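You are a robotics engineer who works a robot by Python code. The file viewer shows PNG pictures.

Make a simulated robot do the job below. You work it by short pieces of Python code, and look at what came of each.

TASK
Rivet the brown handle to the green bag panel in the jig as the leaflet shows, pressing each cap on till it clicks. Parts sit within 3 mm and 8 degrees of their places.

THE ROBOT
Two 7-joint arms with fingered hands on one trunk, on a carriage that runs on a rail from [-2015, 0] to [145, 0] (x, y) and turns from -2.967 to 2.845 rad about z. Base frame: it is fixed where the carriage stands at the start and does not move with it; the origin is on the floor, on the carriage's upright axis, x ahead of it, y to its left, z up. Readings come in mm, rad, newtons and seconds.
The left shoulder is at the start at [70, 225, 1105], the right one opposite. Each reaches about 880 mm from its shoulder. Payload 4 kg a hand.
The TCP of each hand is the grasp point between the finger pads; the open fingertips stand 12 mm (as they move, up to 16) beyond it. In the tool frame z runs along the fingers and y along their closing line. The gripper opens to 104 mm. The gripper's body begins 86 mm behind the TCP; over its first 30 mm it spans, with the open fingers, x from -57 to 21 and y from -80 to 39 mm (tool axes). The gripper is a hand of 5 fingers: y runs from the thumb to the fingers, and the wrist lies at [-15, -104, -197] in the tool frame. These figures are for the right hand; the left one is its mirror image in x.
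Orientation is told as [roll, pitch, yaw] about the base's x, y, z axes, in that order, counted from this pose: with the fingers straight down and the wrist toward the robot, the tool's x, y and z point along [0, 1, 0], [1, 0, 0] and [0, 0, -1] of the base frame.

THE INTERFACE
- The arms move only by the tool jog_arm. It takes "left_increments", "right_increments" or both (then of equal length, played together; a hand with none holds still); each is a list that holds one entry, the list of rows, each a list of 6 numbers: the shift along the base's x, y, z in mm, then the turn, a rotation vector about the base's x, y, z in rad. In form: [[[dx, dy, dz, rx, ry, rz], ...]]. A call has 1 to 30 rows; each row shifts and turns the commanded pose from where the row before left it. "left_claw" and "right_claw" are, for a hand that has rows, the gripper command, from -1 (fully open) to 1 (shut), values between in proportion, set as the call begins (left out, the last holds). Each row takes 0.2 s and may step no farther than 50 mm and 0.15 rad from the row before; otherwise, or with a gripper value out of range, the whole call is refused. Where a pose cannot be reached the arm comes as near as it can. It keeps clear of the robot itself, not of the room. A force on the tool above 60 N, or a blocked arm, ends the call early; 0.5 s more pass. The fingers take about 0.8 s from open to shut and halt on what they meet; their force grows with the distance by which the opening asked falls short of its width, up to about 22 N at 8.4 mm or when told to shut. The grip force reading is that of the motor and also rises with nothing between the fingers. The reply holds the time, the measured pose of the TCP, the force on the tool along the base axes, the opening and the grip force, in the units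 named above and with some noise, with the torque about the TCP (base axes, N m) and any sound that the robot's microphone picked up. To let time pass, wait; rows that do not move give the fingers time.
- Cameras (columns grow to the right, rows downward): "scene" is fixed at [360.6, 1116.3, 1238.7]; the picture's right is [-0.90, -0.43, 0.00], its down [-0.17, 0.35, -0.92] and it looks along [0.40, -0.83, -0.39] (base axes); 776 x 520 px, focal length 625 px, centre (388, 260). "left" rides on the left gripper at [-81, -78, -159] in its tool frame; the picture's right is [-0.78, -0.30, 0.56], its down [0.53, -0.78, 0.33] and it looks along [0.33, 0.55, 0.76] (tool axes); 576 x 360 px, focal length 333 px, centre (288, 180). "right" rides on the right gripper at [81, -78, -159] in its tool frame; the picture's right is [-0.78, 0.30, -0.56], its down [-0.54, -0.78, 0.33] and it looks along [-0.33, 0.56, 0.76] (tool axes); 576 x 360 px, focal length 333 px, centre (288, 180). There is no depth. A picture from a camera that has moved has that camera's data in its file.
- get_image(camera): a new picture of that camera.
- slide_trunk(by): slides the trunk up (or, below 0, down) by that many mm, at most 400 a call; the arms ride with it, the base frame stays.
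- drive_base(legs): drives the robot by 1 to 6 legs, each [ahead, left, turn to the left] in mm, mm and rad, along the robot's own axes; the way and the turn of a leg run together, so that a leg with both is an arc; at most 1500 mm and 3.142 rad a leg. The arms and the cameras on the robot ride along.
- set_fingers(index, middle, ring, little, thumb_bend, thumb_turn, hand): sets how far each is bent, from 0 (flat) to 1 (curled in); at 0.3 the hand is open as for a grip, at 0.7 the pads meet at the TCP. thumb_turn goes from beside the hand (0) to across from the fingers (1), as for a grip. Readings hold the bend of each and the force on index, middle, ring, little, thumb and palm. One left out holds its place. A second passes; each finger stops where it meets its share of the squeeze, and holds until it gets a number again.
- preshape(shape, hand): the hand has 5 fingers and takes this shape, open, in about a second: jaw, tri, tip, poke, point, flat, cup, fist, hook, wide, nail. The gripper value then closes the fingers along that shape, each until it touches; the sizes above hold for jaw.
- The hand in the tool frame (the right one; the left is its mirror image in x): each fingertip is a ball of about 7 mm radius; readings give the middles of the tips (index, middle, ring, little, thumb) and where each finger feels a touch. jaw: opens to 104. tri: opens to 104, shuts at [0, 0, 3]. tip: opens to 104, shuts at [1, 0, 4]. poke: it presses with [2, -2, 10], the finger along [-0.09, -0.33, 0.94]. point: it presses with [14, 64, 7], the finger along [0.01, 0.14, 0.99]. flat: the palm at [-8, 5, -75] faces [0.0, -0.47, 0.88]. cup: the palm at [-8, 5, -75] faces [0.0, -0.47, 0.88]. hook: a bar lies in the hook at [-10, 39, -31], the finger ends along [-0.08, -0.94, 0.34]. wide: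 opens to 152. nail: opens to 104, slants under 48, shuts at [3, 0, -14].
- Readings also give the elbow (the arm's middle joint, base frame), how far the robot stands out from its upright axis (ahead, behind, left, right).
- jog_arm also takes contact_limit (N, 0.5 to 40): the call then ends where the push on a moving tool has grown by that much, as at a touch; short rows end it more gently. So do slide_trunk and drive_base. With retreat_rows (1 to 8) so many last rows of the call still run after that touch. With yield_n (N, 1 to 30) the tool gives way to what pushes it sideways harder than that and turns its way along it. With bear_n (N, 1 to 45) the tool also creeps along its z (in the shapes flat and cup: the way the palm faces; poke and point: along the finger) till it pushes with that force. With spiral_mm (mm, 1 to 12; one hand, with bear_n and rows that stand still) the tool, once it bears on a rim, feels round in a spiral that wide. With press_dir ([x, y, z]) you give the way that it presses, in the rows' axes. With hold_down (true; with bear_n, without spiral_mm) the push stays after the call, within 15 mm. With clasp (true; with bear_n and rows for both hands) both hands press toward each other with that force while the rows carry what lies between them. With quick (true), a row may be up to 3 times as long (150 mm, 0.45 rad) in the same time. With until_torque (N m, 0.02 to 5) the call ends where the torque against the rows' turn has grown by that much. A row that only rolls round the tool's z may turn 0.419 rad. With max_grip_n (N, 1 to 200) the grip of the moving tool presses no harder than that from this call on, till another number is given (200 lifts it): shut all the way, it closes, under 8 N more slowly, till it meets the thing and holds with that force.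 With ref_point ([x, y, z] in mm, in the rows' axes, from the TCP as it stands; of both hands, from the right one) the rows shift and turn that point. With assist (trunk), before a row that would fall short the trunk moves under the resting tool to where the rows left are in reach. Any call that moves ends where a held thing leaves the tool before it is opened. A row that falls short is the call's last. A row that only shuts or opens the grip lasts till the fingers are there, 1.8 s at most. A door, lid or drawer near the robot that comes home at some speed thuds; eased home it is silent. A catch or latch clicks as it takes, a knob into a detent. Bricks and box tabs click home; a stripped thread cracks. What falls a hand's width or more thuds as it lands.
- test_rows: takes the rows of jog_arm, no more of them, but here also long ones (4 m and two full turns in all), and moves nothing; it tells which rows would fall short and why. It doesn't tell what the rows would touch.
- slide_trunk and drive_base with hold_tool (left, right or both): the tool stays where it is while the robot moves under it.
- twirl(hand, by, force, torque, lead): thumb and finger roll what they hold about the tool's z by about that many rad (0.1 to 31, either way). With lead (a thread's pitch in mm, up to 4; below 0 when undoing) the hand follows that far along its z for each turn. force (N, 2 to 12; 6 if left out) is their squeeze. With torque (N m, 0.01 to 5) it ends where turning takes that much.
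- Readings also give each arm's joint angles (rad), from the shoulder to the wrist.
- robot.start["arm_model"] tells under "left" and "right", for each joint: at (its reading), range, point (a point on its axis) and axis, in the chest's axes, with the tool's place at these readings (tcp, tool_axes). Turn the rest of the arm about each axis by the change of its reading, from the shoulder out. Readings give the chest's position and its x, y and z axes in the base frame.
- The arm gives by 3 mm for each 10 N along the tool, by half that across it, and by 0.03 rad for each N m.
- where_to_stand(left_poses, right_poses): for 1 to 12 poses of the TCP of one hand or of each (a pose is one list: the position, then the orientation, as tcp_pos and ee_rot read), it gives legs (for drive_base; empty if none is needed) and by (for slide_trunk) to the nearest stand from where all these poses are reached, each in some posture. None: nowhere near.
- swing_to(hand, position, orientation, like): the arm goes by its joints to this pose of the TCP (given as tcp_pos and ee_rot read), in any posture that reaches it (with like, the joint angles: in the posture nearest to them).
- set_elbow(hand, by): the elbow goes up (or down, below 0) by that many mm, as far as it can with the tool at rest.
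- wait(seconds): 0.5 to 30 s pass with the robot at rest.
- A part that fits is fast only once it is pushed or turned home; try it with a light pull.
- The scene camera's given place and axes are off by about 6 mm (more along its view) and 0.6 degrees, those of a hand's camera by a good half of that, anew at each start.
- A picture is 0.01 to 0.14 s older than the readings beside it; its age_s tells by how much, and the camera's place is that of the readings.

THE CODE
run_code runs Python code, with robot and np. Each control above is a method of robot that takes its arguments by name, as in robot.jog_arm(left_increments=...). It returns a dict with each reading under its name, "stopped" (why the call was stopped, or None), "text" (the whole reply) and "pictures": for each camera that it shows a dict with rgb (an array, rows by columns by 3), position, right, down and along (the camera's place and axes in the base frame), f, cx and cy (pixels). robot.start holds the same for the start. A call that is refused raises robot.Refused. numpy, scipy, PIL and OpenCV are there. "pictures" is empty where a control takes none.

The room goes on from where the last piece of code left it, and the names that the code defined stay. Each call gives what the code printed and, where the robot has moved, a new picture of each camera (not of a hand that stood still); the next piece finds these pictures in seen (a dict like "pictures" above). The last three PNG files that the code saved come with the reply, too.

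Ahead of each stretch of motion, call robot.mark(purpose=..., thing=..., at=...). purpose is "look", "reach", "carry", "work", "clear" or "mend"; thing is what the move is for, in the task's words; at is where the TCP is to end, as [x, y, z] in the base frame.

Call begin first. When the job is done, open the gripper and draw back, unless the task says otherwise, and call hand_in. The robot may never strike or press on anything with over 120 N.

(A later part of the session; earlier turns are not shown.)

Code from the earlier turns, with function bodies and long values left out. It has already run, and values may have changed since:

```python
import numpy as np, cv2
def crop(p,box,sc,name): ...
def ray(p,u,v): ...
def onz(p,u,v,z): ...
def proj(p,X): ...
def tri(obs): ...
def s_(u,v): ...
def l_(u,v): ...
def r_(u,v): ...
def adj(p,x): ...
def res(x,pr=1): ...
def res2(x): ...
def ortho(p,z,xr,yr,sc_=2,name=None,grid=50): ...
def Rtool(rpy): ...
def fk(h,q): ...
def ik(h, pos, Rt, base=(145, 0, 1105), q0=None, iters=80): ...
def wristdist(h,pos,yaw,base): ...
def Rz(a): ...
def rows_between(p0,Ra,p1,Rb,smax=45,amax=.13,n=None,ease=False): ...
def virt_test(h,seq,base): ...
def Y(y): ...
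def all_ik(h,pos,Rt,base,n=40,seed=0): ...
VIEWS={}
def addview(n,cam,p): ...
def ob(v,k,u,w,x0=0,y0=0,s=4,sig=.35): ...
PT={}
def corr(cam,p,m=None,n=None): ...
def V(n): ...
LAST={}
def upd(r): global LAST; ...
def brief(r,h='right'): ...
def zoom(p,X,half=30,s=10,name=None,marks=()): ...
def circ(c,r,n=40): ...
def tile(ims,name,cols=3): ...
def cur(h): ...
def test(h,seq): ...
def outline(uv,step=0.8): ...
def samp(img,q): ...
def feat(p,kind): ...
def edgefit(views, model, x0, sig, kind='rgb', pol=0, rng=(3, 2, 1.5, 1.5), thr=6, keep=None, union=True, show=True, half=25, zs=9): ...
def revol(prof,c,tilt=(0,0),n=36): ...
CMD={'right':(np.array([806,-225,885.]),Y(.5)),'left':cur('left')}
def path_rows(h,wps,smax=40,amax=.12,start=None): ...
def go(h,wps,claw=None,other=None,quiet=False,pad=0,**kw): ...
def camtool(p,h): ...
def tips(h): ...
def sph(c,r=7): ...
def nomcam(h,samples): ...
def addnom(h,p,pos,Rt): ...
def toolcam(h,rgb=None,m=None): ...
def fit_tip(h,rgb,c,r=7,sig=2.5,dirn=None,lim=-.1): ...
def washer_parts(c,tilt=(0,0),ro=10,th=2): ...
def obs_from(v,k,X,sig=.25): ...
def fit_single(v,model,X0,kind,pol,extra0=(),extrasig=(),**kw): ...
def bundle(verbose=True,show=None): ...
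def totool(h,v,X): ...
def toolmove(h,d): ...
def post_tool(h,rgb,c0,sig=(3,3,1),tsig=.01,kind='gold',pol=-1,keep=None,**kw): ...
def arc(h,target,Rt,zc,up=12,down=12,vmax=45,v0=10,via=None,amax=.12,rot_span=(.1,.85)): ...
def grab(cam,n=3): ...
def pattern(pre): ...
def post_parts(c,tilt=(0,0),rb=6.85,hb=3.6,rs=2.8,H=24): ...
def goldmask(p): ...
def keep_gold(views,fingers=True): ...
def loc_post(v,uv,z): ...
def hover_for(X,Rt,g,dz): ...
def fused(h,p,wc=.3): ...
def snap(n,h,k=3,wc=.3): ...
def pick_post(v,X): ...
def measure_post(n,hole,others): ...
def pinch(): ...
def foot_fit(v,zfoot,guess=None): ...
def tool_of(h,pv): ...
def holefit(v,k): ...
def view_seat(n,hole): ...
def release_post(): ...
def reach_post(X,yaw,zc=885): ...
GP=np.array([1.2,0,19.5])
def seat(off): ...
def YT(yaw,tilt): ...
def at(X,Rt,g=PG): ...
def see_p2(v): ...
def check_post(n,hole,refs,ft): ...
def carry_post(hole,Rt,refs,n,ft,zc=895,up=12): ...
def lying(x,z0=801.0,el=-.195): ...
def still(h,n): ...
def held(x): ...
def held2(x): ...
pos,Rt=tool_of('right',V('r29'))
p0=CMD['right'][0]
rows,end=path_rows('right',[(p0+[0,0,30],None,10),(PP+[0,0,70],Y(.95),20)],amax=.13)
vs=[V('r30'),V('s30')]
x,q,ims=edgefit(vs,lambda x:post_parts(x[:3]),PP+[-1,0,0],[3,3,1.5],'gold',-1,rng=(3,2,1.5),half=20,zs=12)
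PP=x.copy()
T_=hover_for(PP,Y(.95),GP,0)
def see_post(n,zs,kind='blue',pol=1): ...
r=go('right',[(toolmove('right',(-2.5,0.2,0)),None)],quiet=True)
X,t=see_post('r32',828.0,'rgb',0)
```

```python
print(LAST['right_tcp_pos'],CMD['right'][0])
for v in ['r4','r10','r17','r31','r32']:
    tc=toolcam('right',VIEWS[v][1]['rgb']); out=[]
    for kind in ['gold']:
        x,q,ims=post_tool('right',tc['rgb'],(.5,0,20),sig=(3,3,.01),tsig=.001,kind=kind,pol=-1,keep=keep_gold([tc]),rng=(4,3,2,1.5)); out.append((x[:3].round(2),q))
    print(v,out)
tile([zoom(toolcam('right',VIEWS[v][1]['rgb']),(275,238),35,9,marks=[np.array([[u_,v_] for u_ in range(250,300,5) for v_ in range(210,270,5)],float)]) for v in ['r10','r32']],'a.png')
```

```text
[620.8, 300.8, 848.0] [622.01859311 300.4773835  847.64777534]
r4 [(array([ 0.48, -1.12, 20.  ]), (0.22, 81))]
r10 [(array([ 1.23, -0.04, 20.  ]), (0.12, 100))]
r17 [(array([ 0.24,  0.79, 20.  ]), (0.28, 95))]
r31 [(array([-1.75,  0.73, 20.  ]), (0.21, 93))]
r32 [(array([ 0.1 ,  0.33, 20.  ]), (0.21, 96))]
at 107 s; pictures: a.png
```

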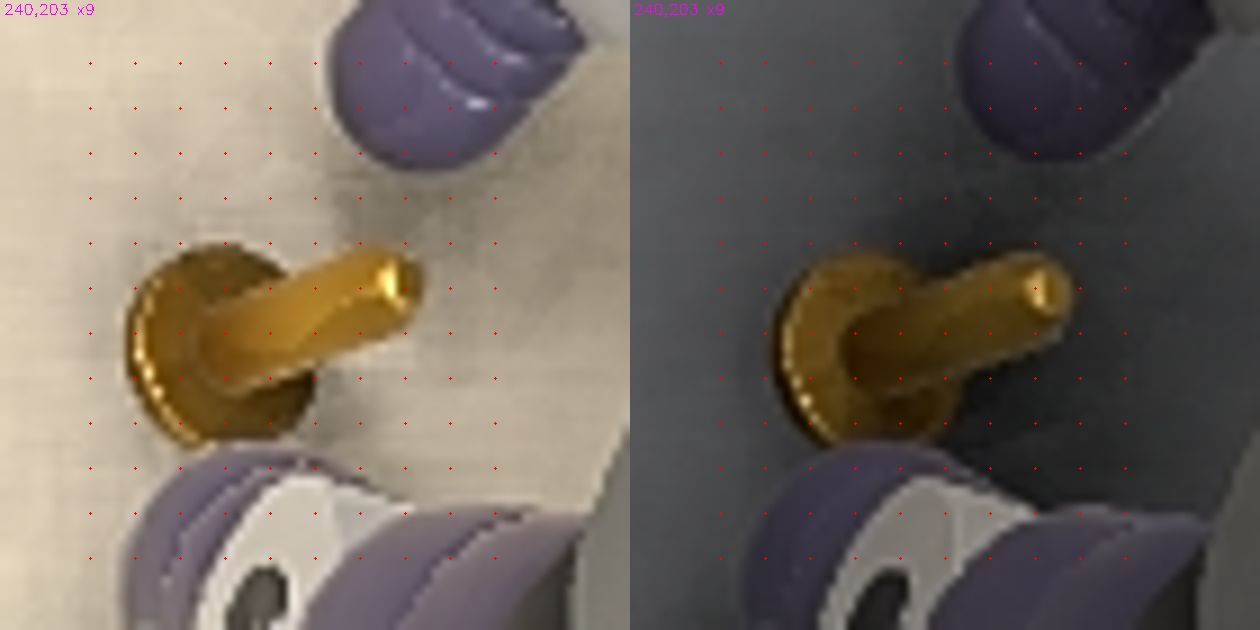

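```python
def see_post(n,zs):
    p=snap(n,'right'); pv=V(n); pos,Rt=tool_of('right',pv); zt=pos[2]-zs
    tc=toolcam('right',p['rgb']); x,q,ims=post_tool('right',tc['rgb'],(.5,0,zt),sig=(3,3,.01),tsig=.001,kind='gold',pol=-1,keep=keep_gold([tc]),rng=(5,3,2,1.5),half=30,zs=10)
    print('post in tool',x[:3].round(2),q); tile(ims,'a.png'); return x[:3]
GP=np.array([1.4,0,19.5])
r=go('right',[(toolmove('right',(-1.4,0.2,0)),None)],quiet=True)
t=see_post('r33',828.2)
if abs(t[0]-1.4)<.7 and abs(t[1])<1.3 and pinch(): off=carry_post('hFR',Y(.8),['hNR'],'34',np.array([1.2,-.6,t[2]]),zc=890)
```

```text
post in tool [ 1.71 -0.38 19.46] (0.21, 98)
grip 3.5 [7.1, 0.1, 0.0, 0.1, 7.0, 0.1] [[1.2, 5.2, 3.1], None, None, None, [0.1, -1.1, 3.5]] [[1.3, 10.1, 3.7], [-0.1, -5.9, 2.7]] [621.3, 300.5, 847.4]
t 112.1 right pos [739.1, 171.7, 856.8] rot [-0.005, 0.006, 0.8] F [-0.1, -0.6, 0.1] T [0.01, 0.0, 0.01] w 3.7 ff [7.3, 0.1, 0.1, 0.1, 7.3, 0.0]
   > right_touch: [[1.0, 5.2, 2.5], -, -, -, [1.0, 0.0, 3.4]]
   > right joints allow a turn about the tool's z of: [2.793, -2.269]
   meas-cmd [-1.2  1.8 -0.1] [-0.008  0.001  0.   ]
hFR [0.01 0.8  0.  ] (0.1, 66)
hNR [0.12 0.84 0.  ] (0.2, 101)
foot [738.87 172.59 837.89] (0.1, 24) off [  0.2   -2.27 -15.46]
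at 112 s; pictures: scene, right, a.png
```

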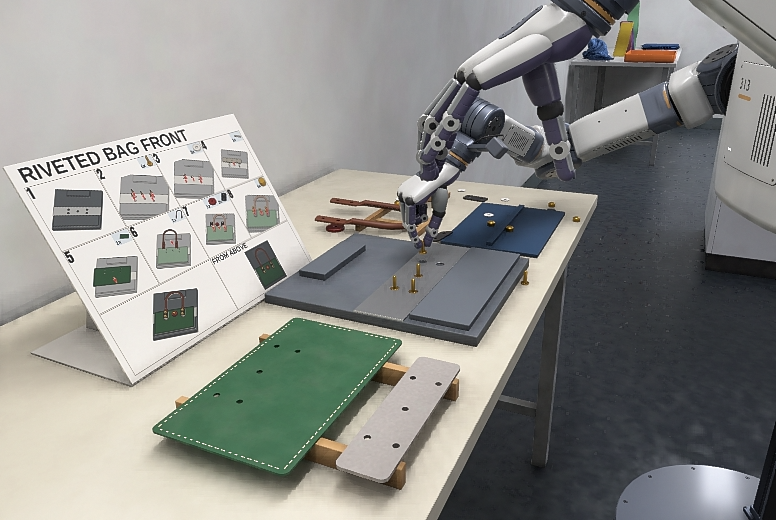

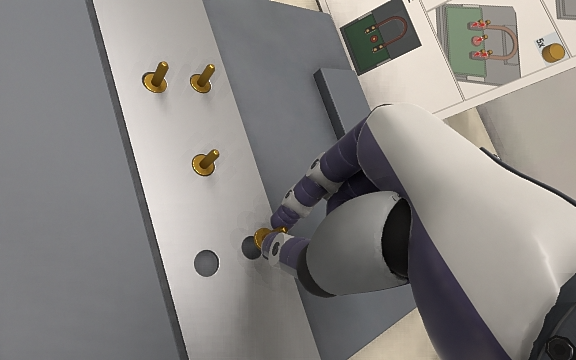

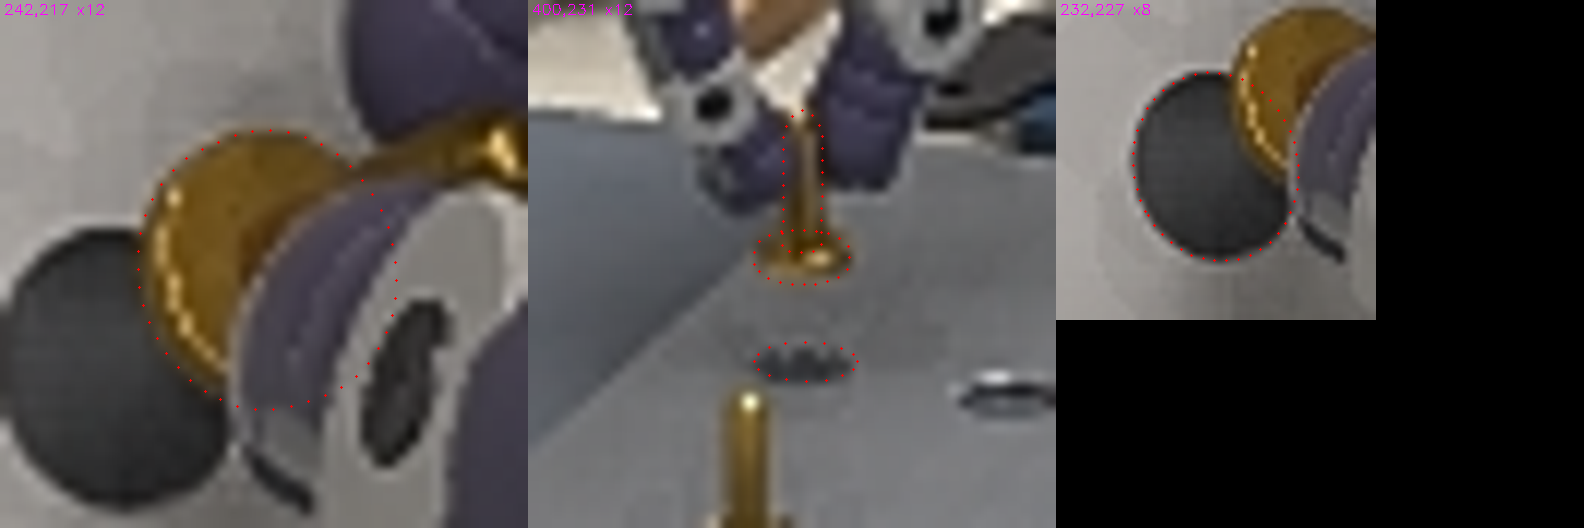

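```python
r=seat([-.2,-1.1,-15.6]); view_seat('35','hFR')
```

```text
STOPPED: stopped in row 11 (right hand): the force on the tool changed by as much as was asked; the commanded pose now lies on the row's line, as far along as the tool got
t 114.8 right pos [739.2, 170.1, 840.8] rot [-0.005, 0.004, 0.801] F [0.6, 0.0, 1.2] T [0.01, -0.02, 0.02] w 3.2 ff [7.2, 0.0, 0.1, 0.0, 7.1, 0.1]
   > right_touch: [[0.5, 5.0, 3.8], -, -, -, [1.0, -1.1, 2.0]]
   > right joints allow a turn about the tool's z of: [2.793, -2.269]
   > stopped in row 11 (right hand): the force on the tool changed by as much as was asked; the commanded pose now lies on the row's line, as far along as the tool got
   meas-cmd [-0.9  1.3  8.5] [-0.006 -0.001  0.001]
at 115 s; pictures: scene, right, a.png
```

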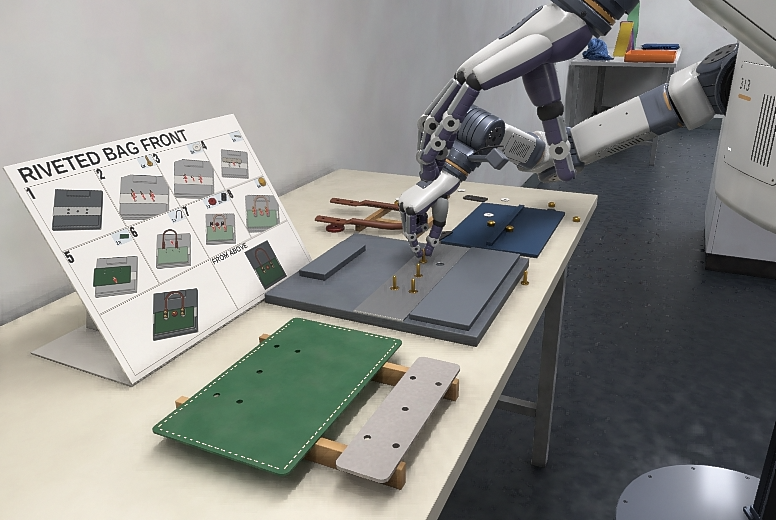

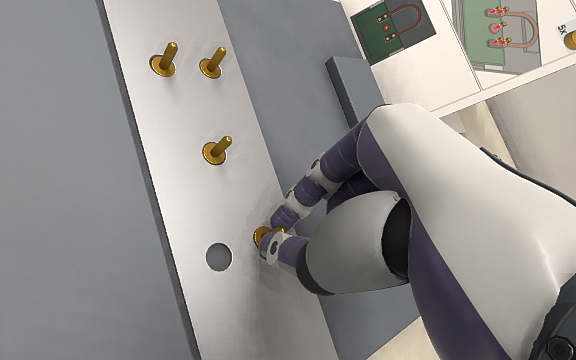

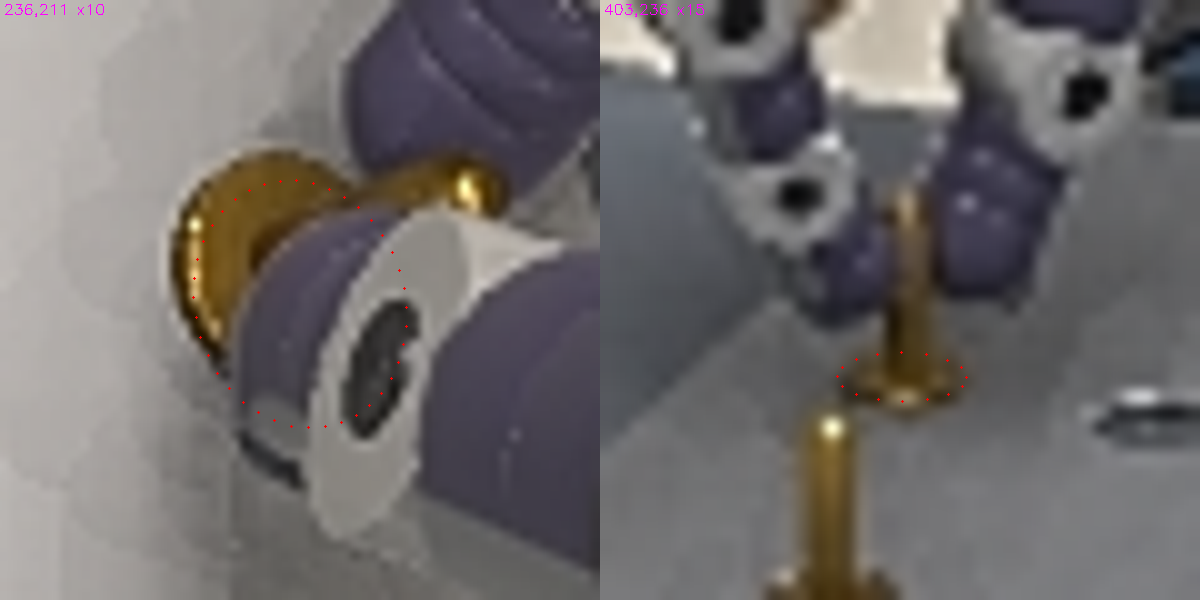

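```python
X,e,q,im=holefit('r35','hNR'); d=X-PT['hNR']; pos,Rt=tool_of('right',V('r35'))
Xf,q,im=foot_fit('r35',0,pos+Rt@np.array([1.8,1,19.3])); off=PT['hFR']-(Xf-d); print(d,off,q)
robot.mark(purpose='mend',thing='rivet post',at=[740,169,838])
a=CMD['right'][0]+[0,0,1.0]; b=a+[off[0],off[1],0]
r=go('right',[(a,None,2),(b,None,1.2),(b+[0,0,-8],None,1)],contact_limit=2.5)
view_seat('36','hFR')
```

```text
[0.01596897 0.07592582 0.        ] [ 1.09237529 -2.34422107  1.29694969] (0.08, 40)
STOPPED: stopped in row 11 (right hand): the force on the tool changed by as much as was asked; the commanded pose now lies on the row's line, as far along as the tool got
t 117.4 right pos [739.7, 167.7, 838.5] rot [-0.005, 0.004, 0.801] F [-0.4, -0.7, 1.1] T [0.0, -0.01, 0.0] w 2.9 ff [7.6, 0.0, 0.0, 0.0, 7.5, 0.0]
   > right_touch: [[1.1, 5.0, 4.0], -, -, -, [1.4, -0.9, 2.9]]
   > right joints allow a turn about the tool's z of: [2.793, -2.269]
   > stopped in row 11 (right hand): the force on the tool changed by as much as was asked; the commanded pose now lies on the row's line, as far along as the tool got
   meas-cmd [-0.6 -0.1  4.7] [0. 0. 0.]
at 117 s; pictures: scene, right, a.png
```

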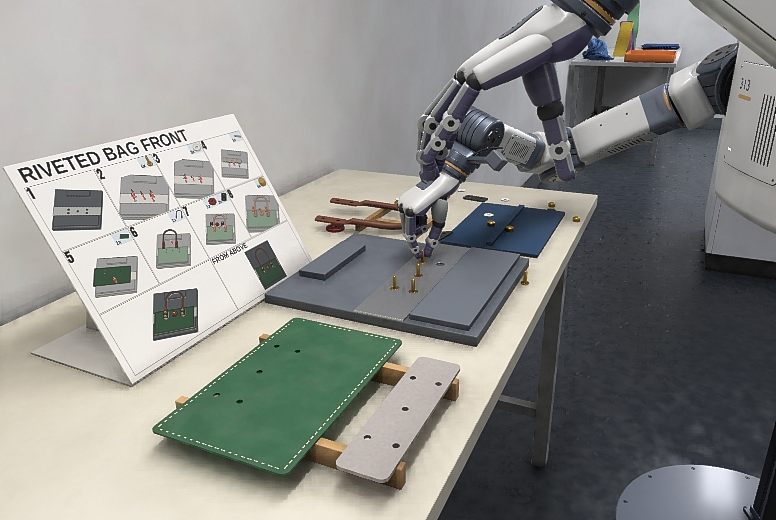

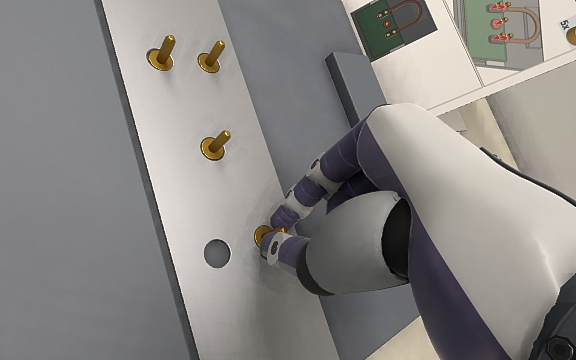

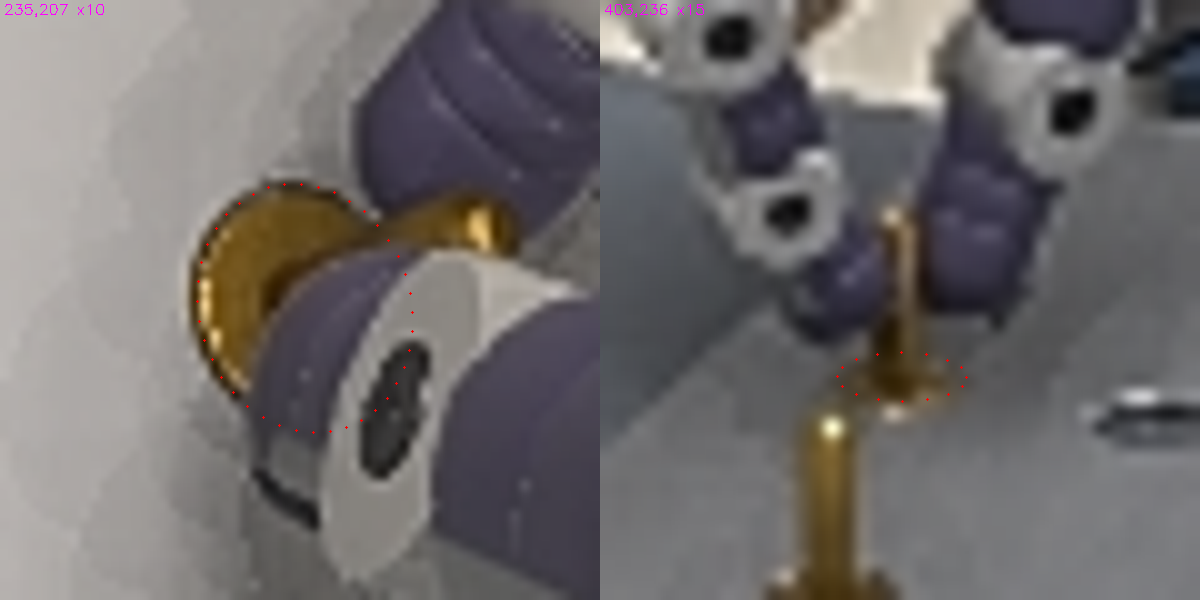

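```python
PT['P1']=np.array([563.2,150.2,801.2]); R1=Y(1.45)
print(test('right',[(CMD['right'][0]+[0,0,40],CMD['right'][1]),(PT['P1']+[0,0,70],R1),(PT['P1']+[0,0,20],R1),(PT['P1']+[0,0,70],R1),(PT['hNR']+[0,0,40],Y(1.0))]))
release_post()
T_=hover_for(PT['P1'],R1,GP,-0.0)+[0,0,1]
robot.mark(purpose='reach',thing='rivet post',at=[float(a) for a in T_.round()])
r=go('right',arc('right',T_+[0,0,19],R1,878,up=22,down=15,v0=8,vmax=30,rot_span=(.2,.85))); print(r['right_joint angles'])
t=see_post('r37',801.2); pv=V('r37')
tile([zoom(pv,PT['P1']+[0,0,15],45,9,marks=[outline(proj(pv,m),1.5)[0] for m in post_parts(PT['P1'])]+[np.linspace([573,100,817.3],[573,200,817.3],30)])],'b.png')
```

```text
every row is in reach
open 24.2
t 121.6 right pos [565.2, 150.6, 839.8] rot [0.003, -0.002, 1.45] F [0.0, 0.1, -0.3] T [-0.03, -0.02, 0.01] w 24.2 ff [0.0, 0.0, 0.0, 0.0, 0.1, 0.0]
   > right joints allow a turn about the tool's z of: [1.222, -3.316]
   meas-cmd [ 0.6  0.6 -0.9] [0.002 0.003 0.   ]
[0.841, 0.592, -0.97, 2.117, 0.988, -1.33, 0.187]
post in tool [ 1.78 -0.5  38.48] (0.29, 97)
at 122 s; pictures: scene, right, a.png, b.png
```

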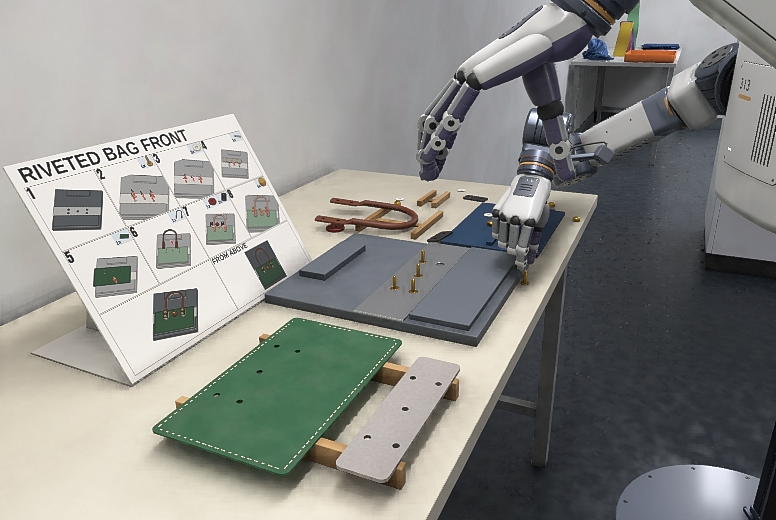

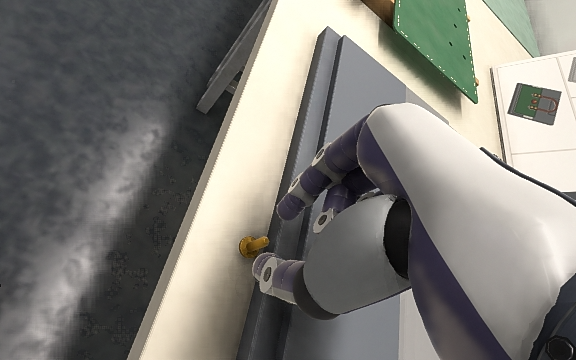

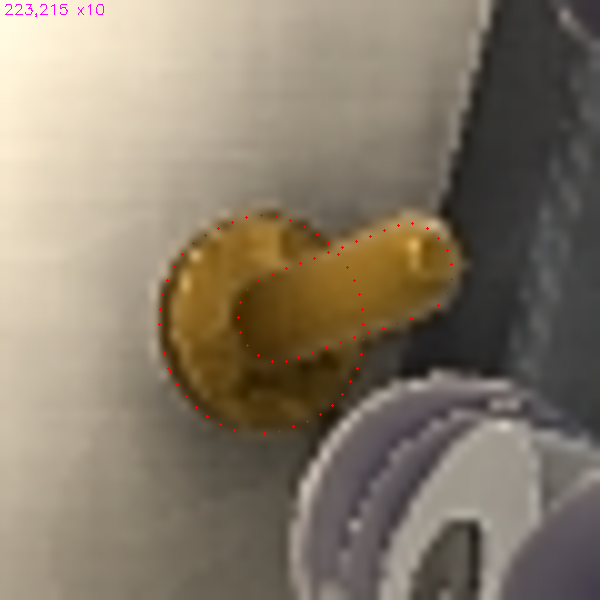

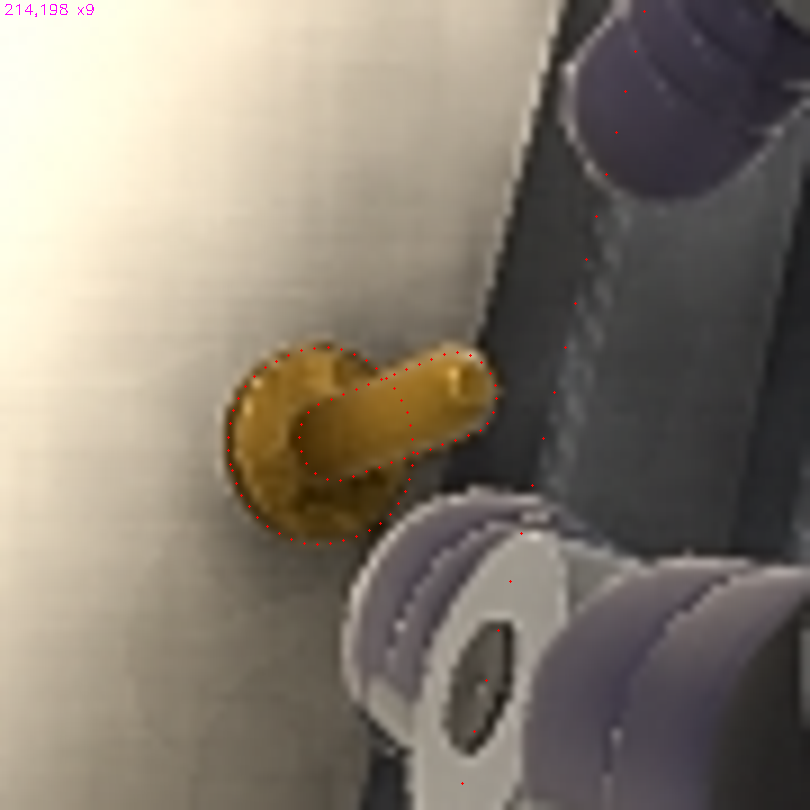

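```python
a=toolmove('right',(t[0]-1.4,t[1]+.2,t[2]-20.3))
r=go('right',[(a+[0,0,10],None,5),(a,None,3)],contact_limit=2); print(r['right_fingertips'][::4])
t=see_post('r38',801.2)
```

```text
t 123.2 right pos [565.4, 148.6, 821.6] rot [0.003, -0.002, 1.45] F [0.5, 0.4, -0.4] T [-0.01, -0.03, -0.01] w 24.2 ff [0.0, 0.0, 0.0, 0.0, 0.0, 0.1]
   > right joints allow a turn about the tool's z of: [1.222, -3.316]
   meas-cmd [ 1.2 -1.2 -0.9] [0.002 0.003 0.   ]
[[-0.3, 19.0, 3.3], [1.0, -18.7, 3.3]]
post in tool [ 1.19  0.15 20.24] (0.18, 101)
at 123 s; pictures: scene, right, a.png
```

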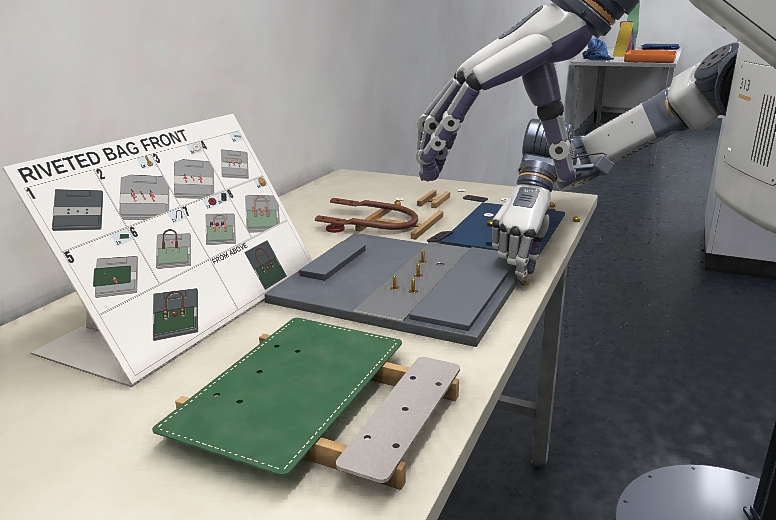

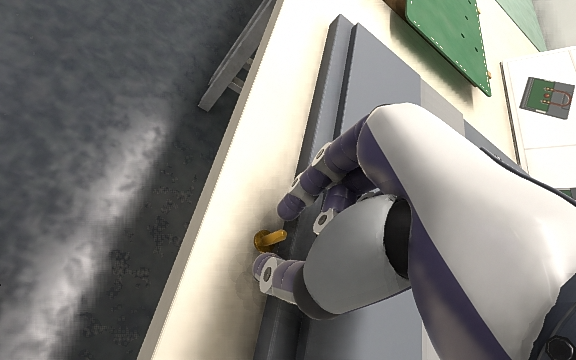

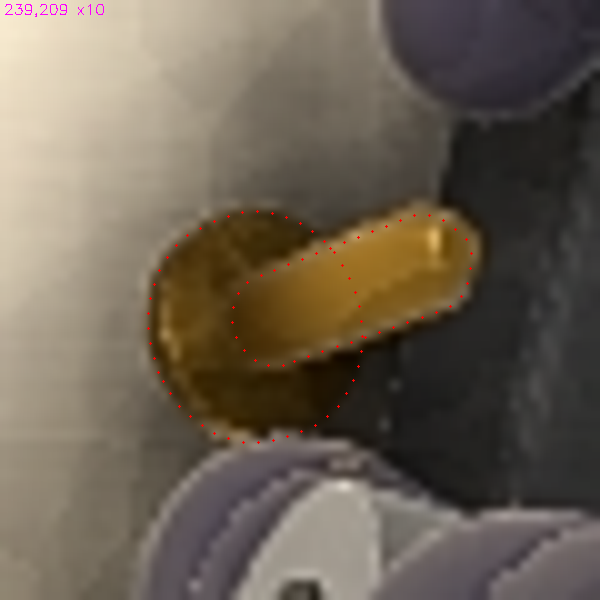

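```python
if pinch(): off=carry_post('hNR',Y(1.1),[],'39',np.array([1.2,-.2,t[2]]),zc=878,up=28)
```

```text
grip 4.5 [6.7, 0.0, 0.1, 0.1, 6.8, 0.0] [[0.6, 3.9, 3.7], None, None, None, [0.3, -2.3, 3.2]] [[1.4, 9.3, 4.6], [-0.3, -7.2, 3.4]] [565.6, 148.7, 821.8]
t 127.3 right pos [709.8, 169.5, 856.5] rot [0.0, -0.001, 1.101] F [0.0, -0.1, -0.5] T [-0.02, -0.01, -0.04] w 5.1 ff [6.6, 0.0, 0.0, 0.0, 6.7, 0.1]
   > right_touch: [[2.5, 5.0, 3.1], -, -, -, [1.6, -0.9, 3.4]]
   > right joints allow a turn about the tool's z of: [2.793, -2.967]
   meas-cmd [ 1.6 -0.5 -1.2] [ 0.001 -0.     0.001]
hNR [-1.13 -0.22  0.  ] (0.1, 69)
foot [708.35 170.82 836.01] (0.1, 22) off [ -1.29  -0.5  -13.56]
at 127 s; pictures: scene, right, a.png
```

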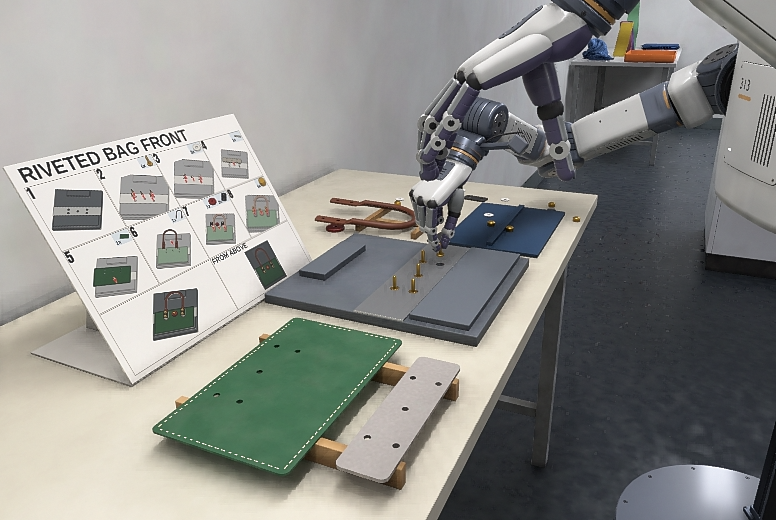

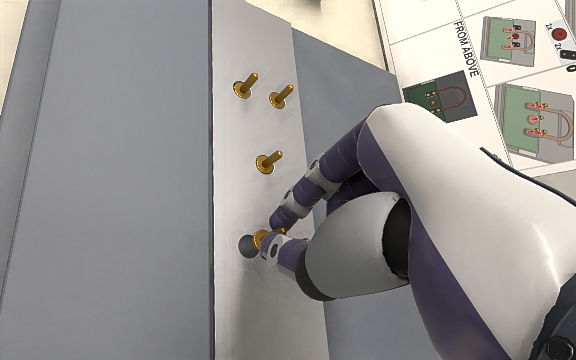

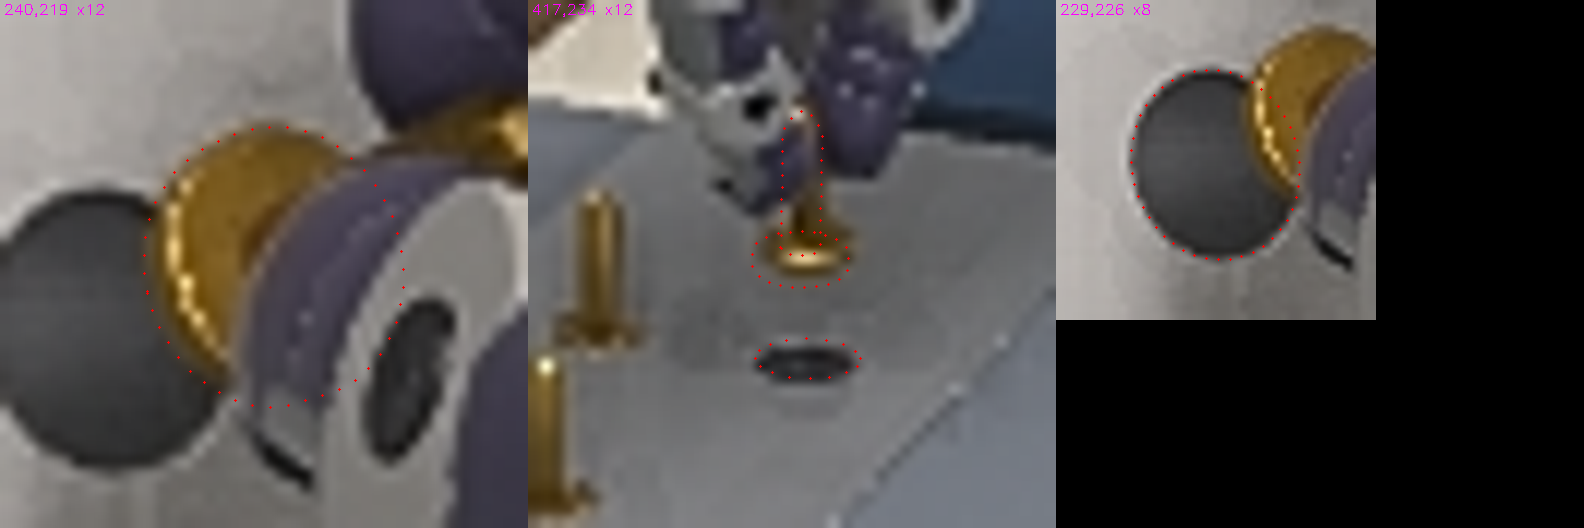

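```python
r=seat([-.4,-.3,-14.3]); view_seat('40','hNR')
```

```text
STOPPED: stopped in row 14 (right hand): the force on the tool changed by as much as was asked; the commanded pose now lies on the row's line, as far along as the tool got
t 130.7 right pos [708.1, 168.8, 837.2] rot [-0.002, -0.002, 1.101] F [1.2, -0.7, 0.7] T [0.0, 0.01, 0.01] w 5.7 ff [7.2, 0.0, 0.0, 0.0, 7.1, 0.1]
   > right_touch: [[0.0, 4.2, 3.8], -, -, -, [1.2, -2.0, 2.6]]
   > right joints allow a turn about the tool's z of: [2.793, -2.967]
   > stopped in row 14 (right hand): the force on the tool changed by as much as was asked; the commanded pose now lies on the row's line, as far along as the tool got
   meas-cmd [ 0.3 -0.9  2.8] [ 0.001 -0.003  0.001]
at 131 s; pictures: scene, right, a.png
```

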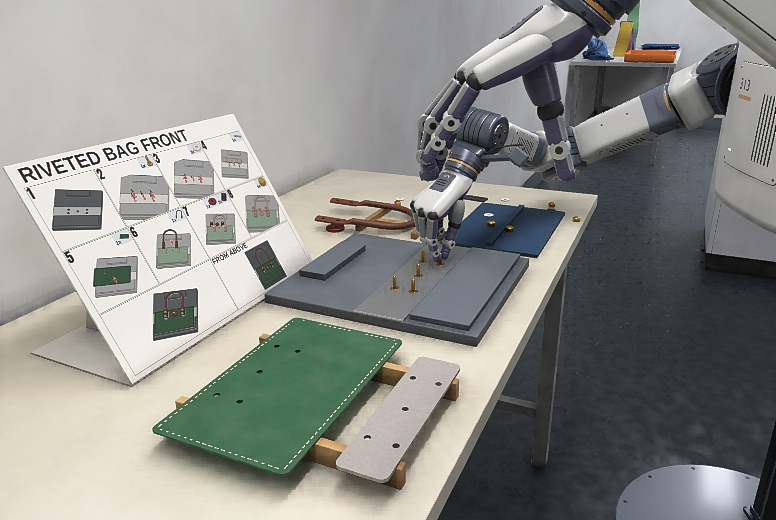

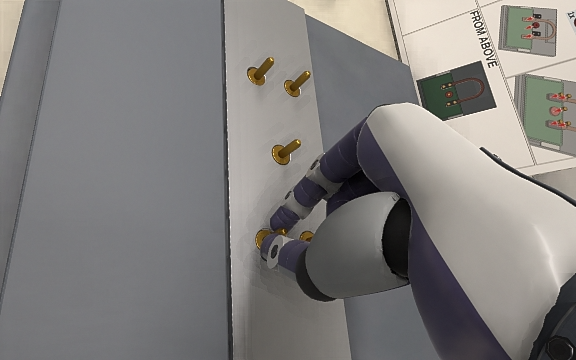

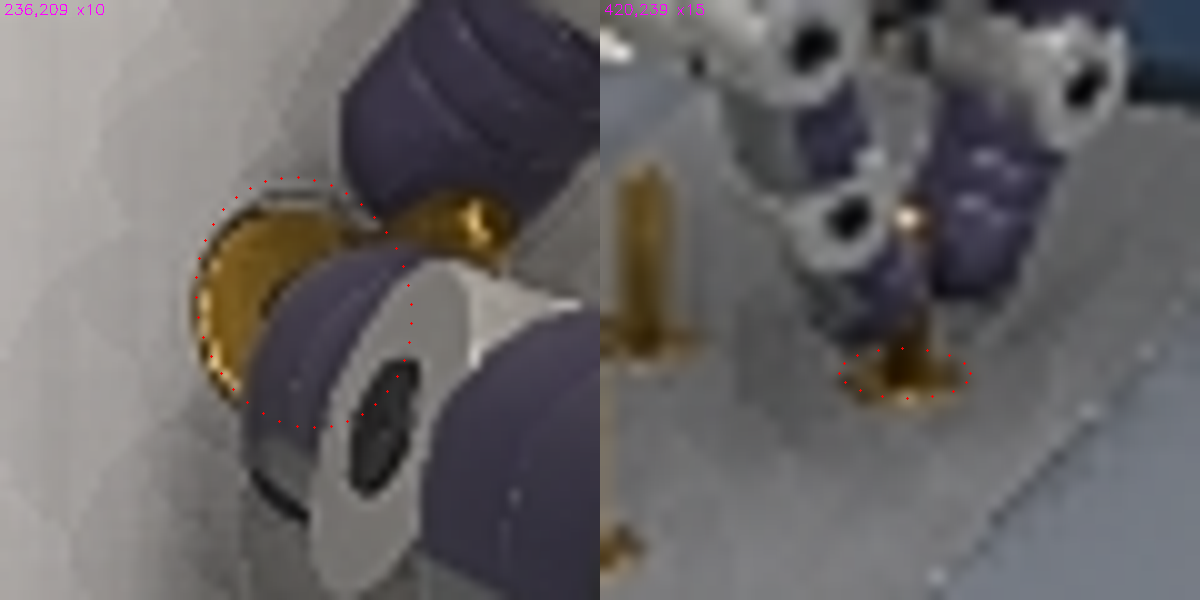

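```python
release_post()
RW=Y(1.0); NG=np.array([2.8,-.8,0.])
T_=np.array([PT['W2'][0],PT['W2'][1],0])-RW@NG+[0,0,803]
robot.mark(purpose='reach',thing='washer',at=[float(a) for a in (T_-[0,0,10]).round()])
print(test('right',[(CMD['right'][0]+[0,0,40],CMD['right'][1]),(T_+[0,0,60],RW),(T_-[0,0,12],RW)]))
r=go('right',arc('right',[715,20,880],Y(1.05),880,up=22,v0=10),quiet=True)
r=upd(robot.preshape(shape='nail',hand='right'))
r=go('right',arc('right',T_,RW,880,down=25,v0=10),claw=.42); print(r['right_fingertips'][::4],r['right_joint angles'])
snap('r41','right'); addview('s41','scene',grab('scene',6))
crop(V('s41'),(375,240,455,300),12,'b.png')
pv=V('r41'); tile([zoom(pv,PT['W2'],50,8,marks=[circ(PT['W2'],10)])],'a.png')
```

```text
open 23.5
every row is in reach
t 138.1 right pos [724.7, -309.8, 803.7] rot [0.003, 0.0, 0.995] F [-0.3, -0.1, 0.2] T [0.02, 0.02, -0.01] w 30.0 ff [0.1, 0.1, 0.0, 0.0, 0.0, 0.1]
   > right joints allow a turn about the tool's z of: [0.349, -2.618]
   meas-cmd [0.8 0.7 0.7] [ 0.002  0.003 -0.005]
[[1.7, 21.7, -13.9], [0.7, -22.4, -15.5]] [0.55, 1.759, -1.042, 1.737, 2.297, -0.613, -1.035]
at 138 s; pictures: scene, right, b.png, a.png
```

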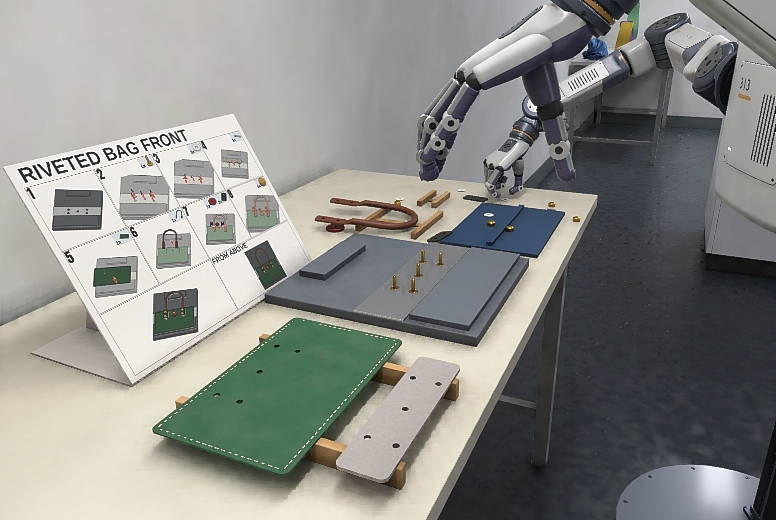

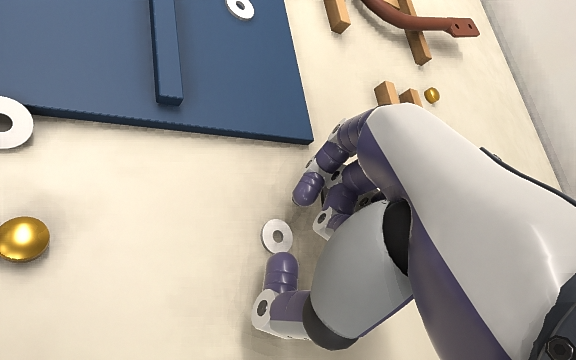

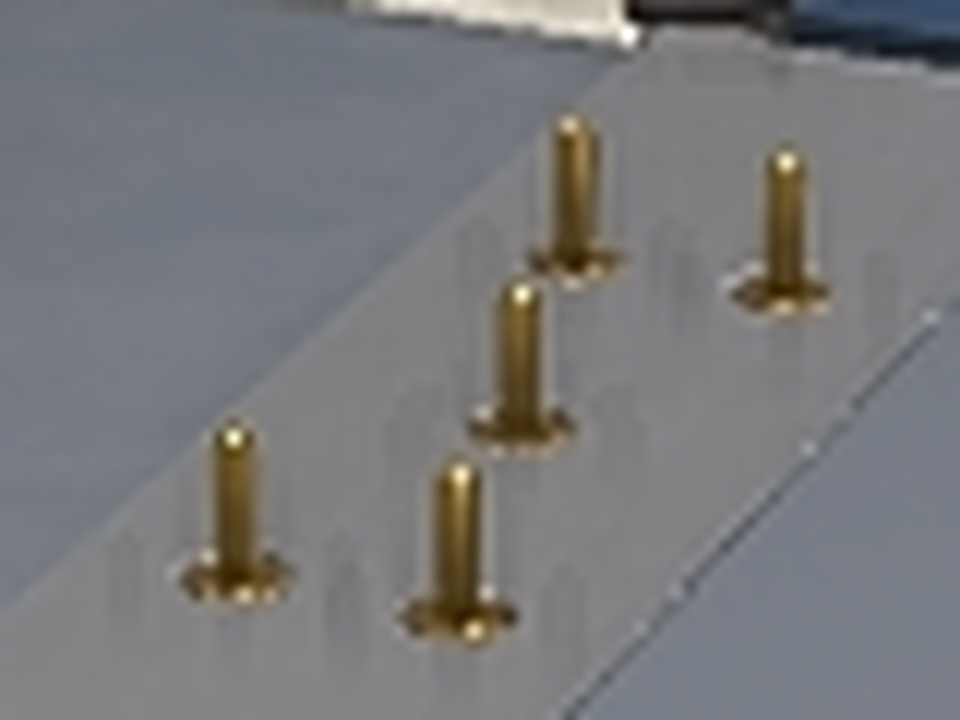

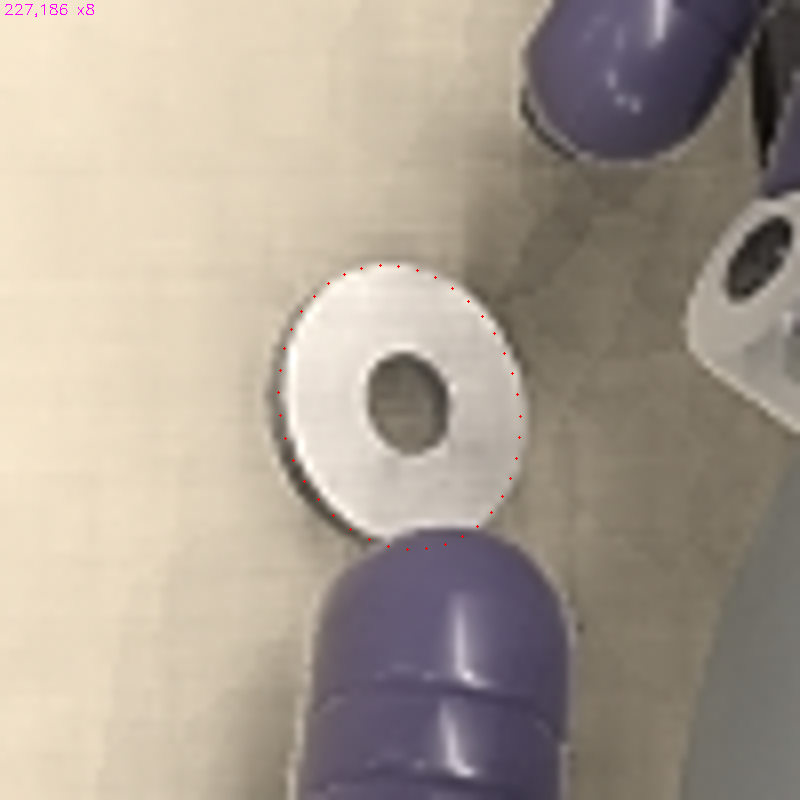

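```python
def washer_fit(v,X0,free_z=False,tilt=False,sigz=.01,**kw):
    pv=V(v); B=pv['rgb'].astype(float)
    def model(x): return [revol([(10,0)],x[:3],x[3:5],60),revol([(3.55,0)],x[:3],x[3:5],40)]
    def k(vi,j,q,n):
        o=samp(B,q+n*2.5); i_=samp(B,q-n*2.5); purple=lambda o:(o[:,2]-o[:,1]>8)&(o[:,0]-o[:,1]>2)
        return ~purple(o)&~purple(i_)
    ts=.3 if tilt else 1e-3
    x,q,ims=edgefit([pv],model,list(X0)+[0,0],[4,4,sigz,ts,ts],'blue',[-1,1],rng=kw.pop('rng',(4,3,2,1.5)),keep=k,union=False,half=30,zs=10,**kw)
    return x,q,ims[0]
x,q,im=washer_fit('r41',PT['W2'],sigz=5); print(x,q)
x,q,im=washer_fit('r41',[*PT['W2'][:2],803]); t=totool('right','r41',x[:3]); print(x,q,t)
def nail_pick(t,zsurf,v,g=5,ng=NG,lift=24):
    z_now=tool_of('right',V(v))[0][2]; a=toolmove('right',(t[0]-ng[0],t[1]-ng[1],0)); a[2]+=(zsurf-7.2+2.5)-z_now
    go('right',[(a,None,5)],quiet=True)
    r=go('right',still('right',5),bear_n=3,quiet=True)
    for i in range(2):
        if r['right_finger forces'][0]+r['right_finger forces'][4]<1.5: r=go('right',still('right',3),bear_n=3,quiet=True)
    print('down',r['right_tcp_pos'],r['right_force'],r['right_finger forces'],r.get('right_touch'))
    r=go('right',still('right',5),claw=1,max_grip_n=g,bear_n=3,quiet=True)
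    print('shut',r['right_tcp_pos'],r['right_force'],r['right_width'],r['right_finger forces'],r.get('right_touch'),r['right_fingertips'][::4])
    return r
r=nail_pick(t,800,'r41')
snap('r42','right',wc=0)
robot.mark(purpose='carry',thing='washer',at=[739,290,825])
r=go('right',[(CMD['right'][0]+[0,0,24],None,8)])
snap('r43','right',wc=0)
tile([im]+[zoom(toolcam('right',V(v)['rgb']),(2,0,-10),30,10) for v in ['r42','r43']],'a.png')
```

```text
[ 721.19540563 -309.68850952  803.68422554    0.00014572   -0.00014169] (0.1, 159)
[ 721.65463499 -309.57665103  803.00060678    0.00015665   -0.0005953 ] (0.1, 159) [ 2.52319097 -1.05519484  0.63146851]
down [724.0, -311.1, 791.1] [-0.3, 0.4, 3.8] [2.7, 0.1, 0.1, 0.0, 0.2, 0.1] [[6.1, 18.5, -6.6], None, None, None, None]
shut [724.0, -311.5, 791.3] [-0.6, -0.5, 2.9] 15.0 [8.2, 0.0, 0.0, 0.0, 6.7, 0.0] [[2.8, 11.7, -7.7], None, None, None, [3.2, -10.9, -7.9]] [[3.3, 13.5, -14.4], [3.2, -16.2, -15.0]]
t 142.8 right pos [723.5, -309.8, 816.9] rot [0.003, 0.0, 0.996] F [-1.2, -0.8, 0.2] T [-0.01, -0.03, 0.02] w 13.5 ff [5.6, 0.1, 0.0, 0.0, 5.6, 0.0]
   > right_touch: [[0.9, 8.8, -7.0], -, -, -, [2.3, -11.0, -7.9]]
   > right joints allow a turn about the tool's z of: [0.349, -2.618]
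   meas-cmd [-0.5  1.7  1.6] [-0.001  0.003  0.001]
at 143 s; pictures: scene, right, a.png
```

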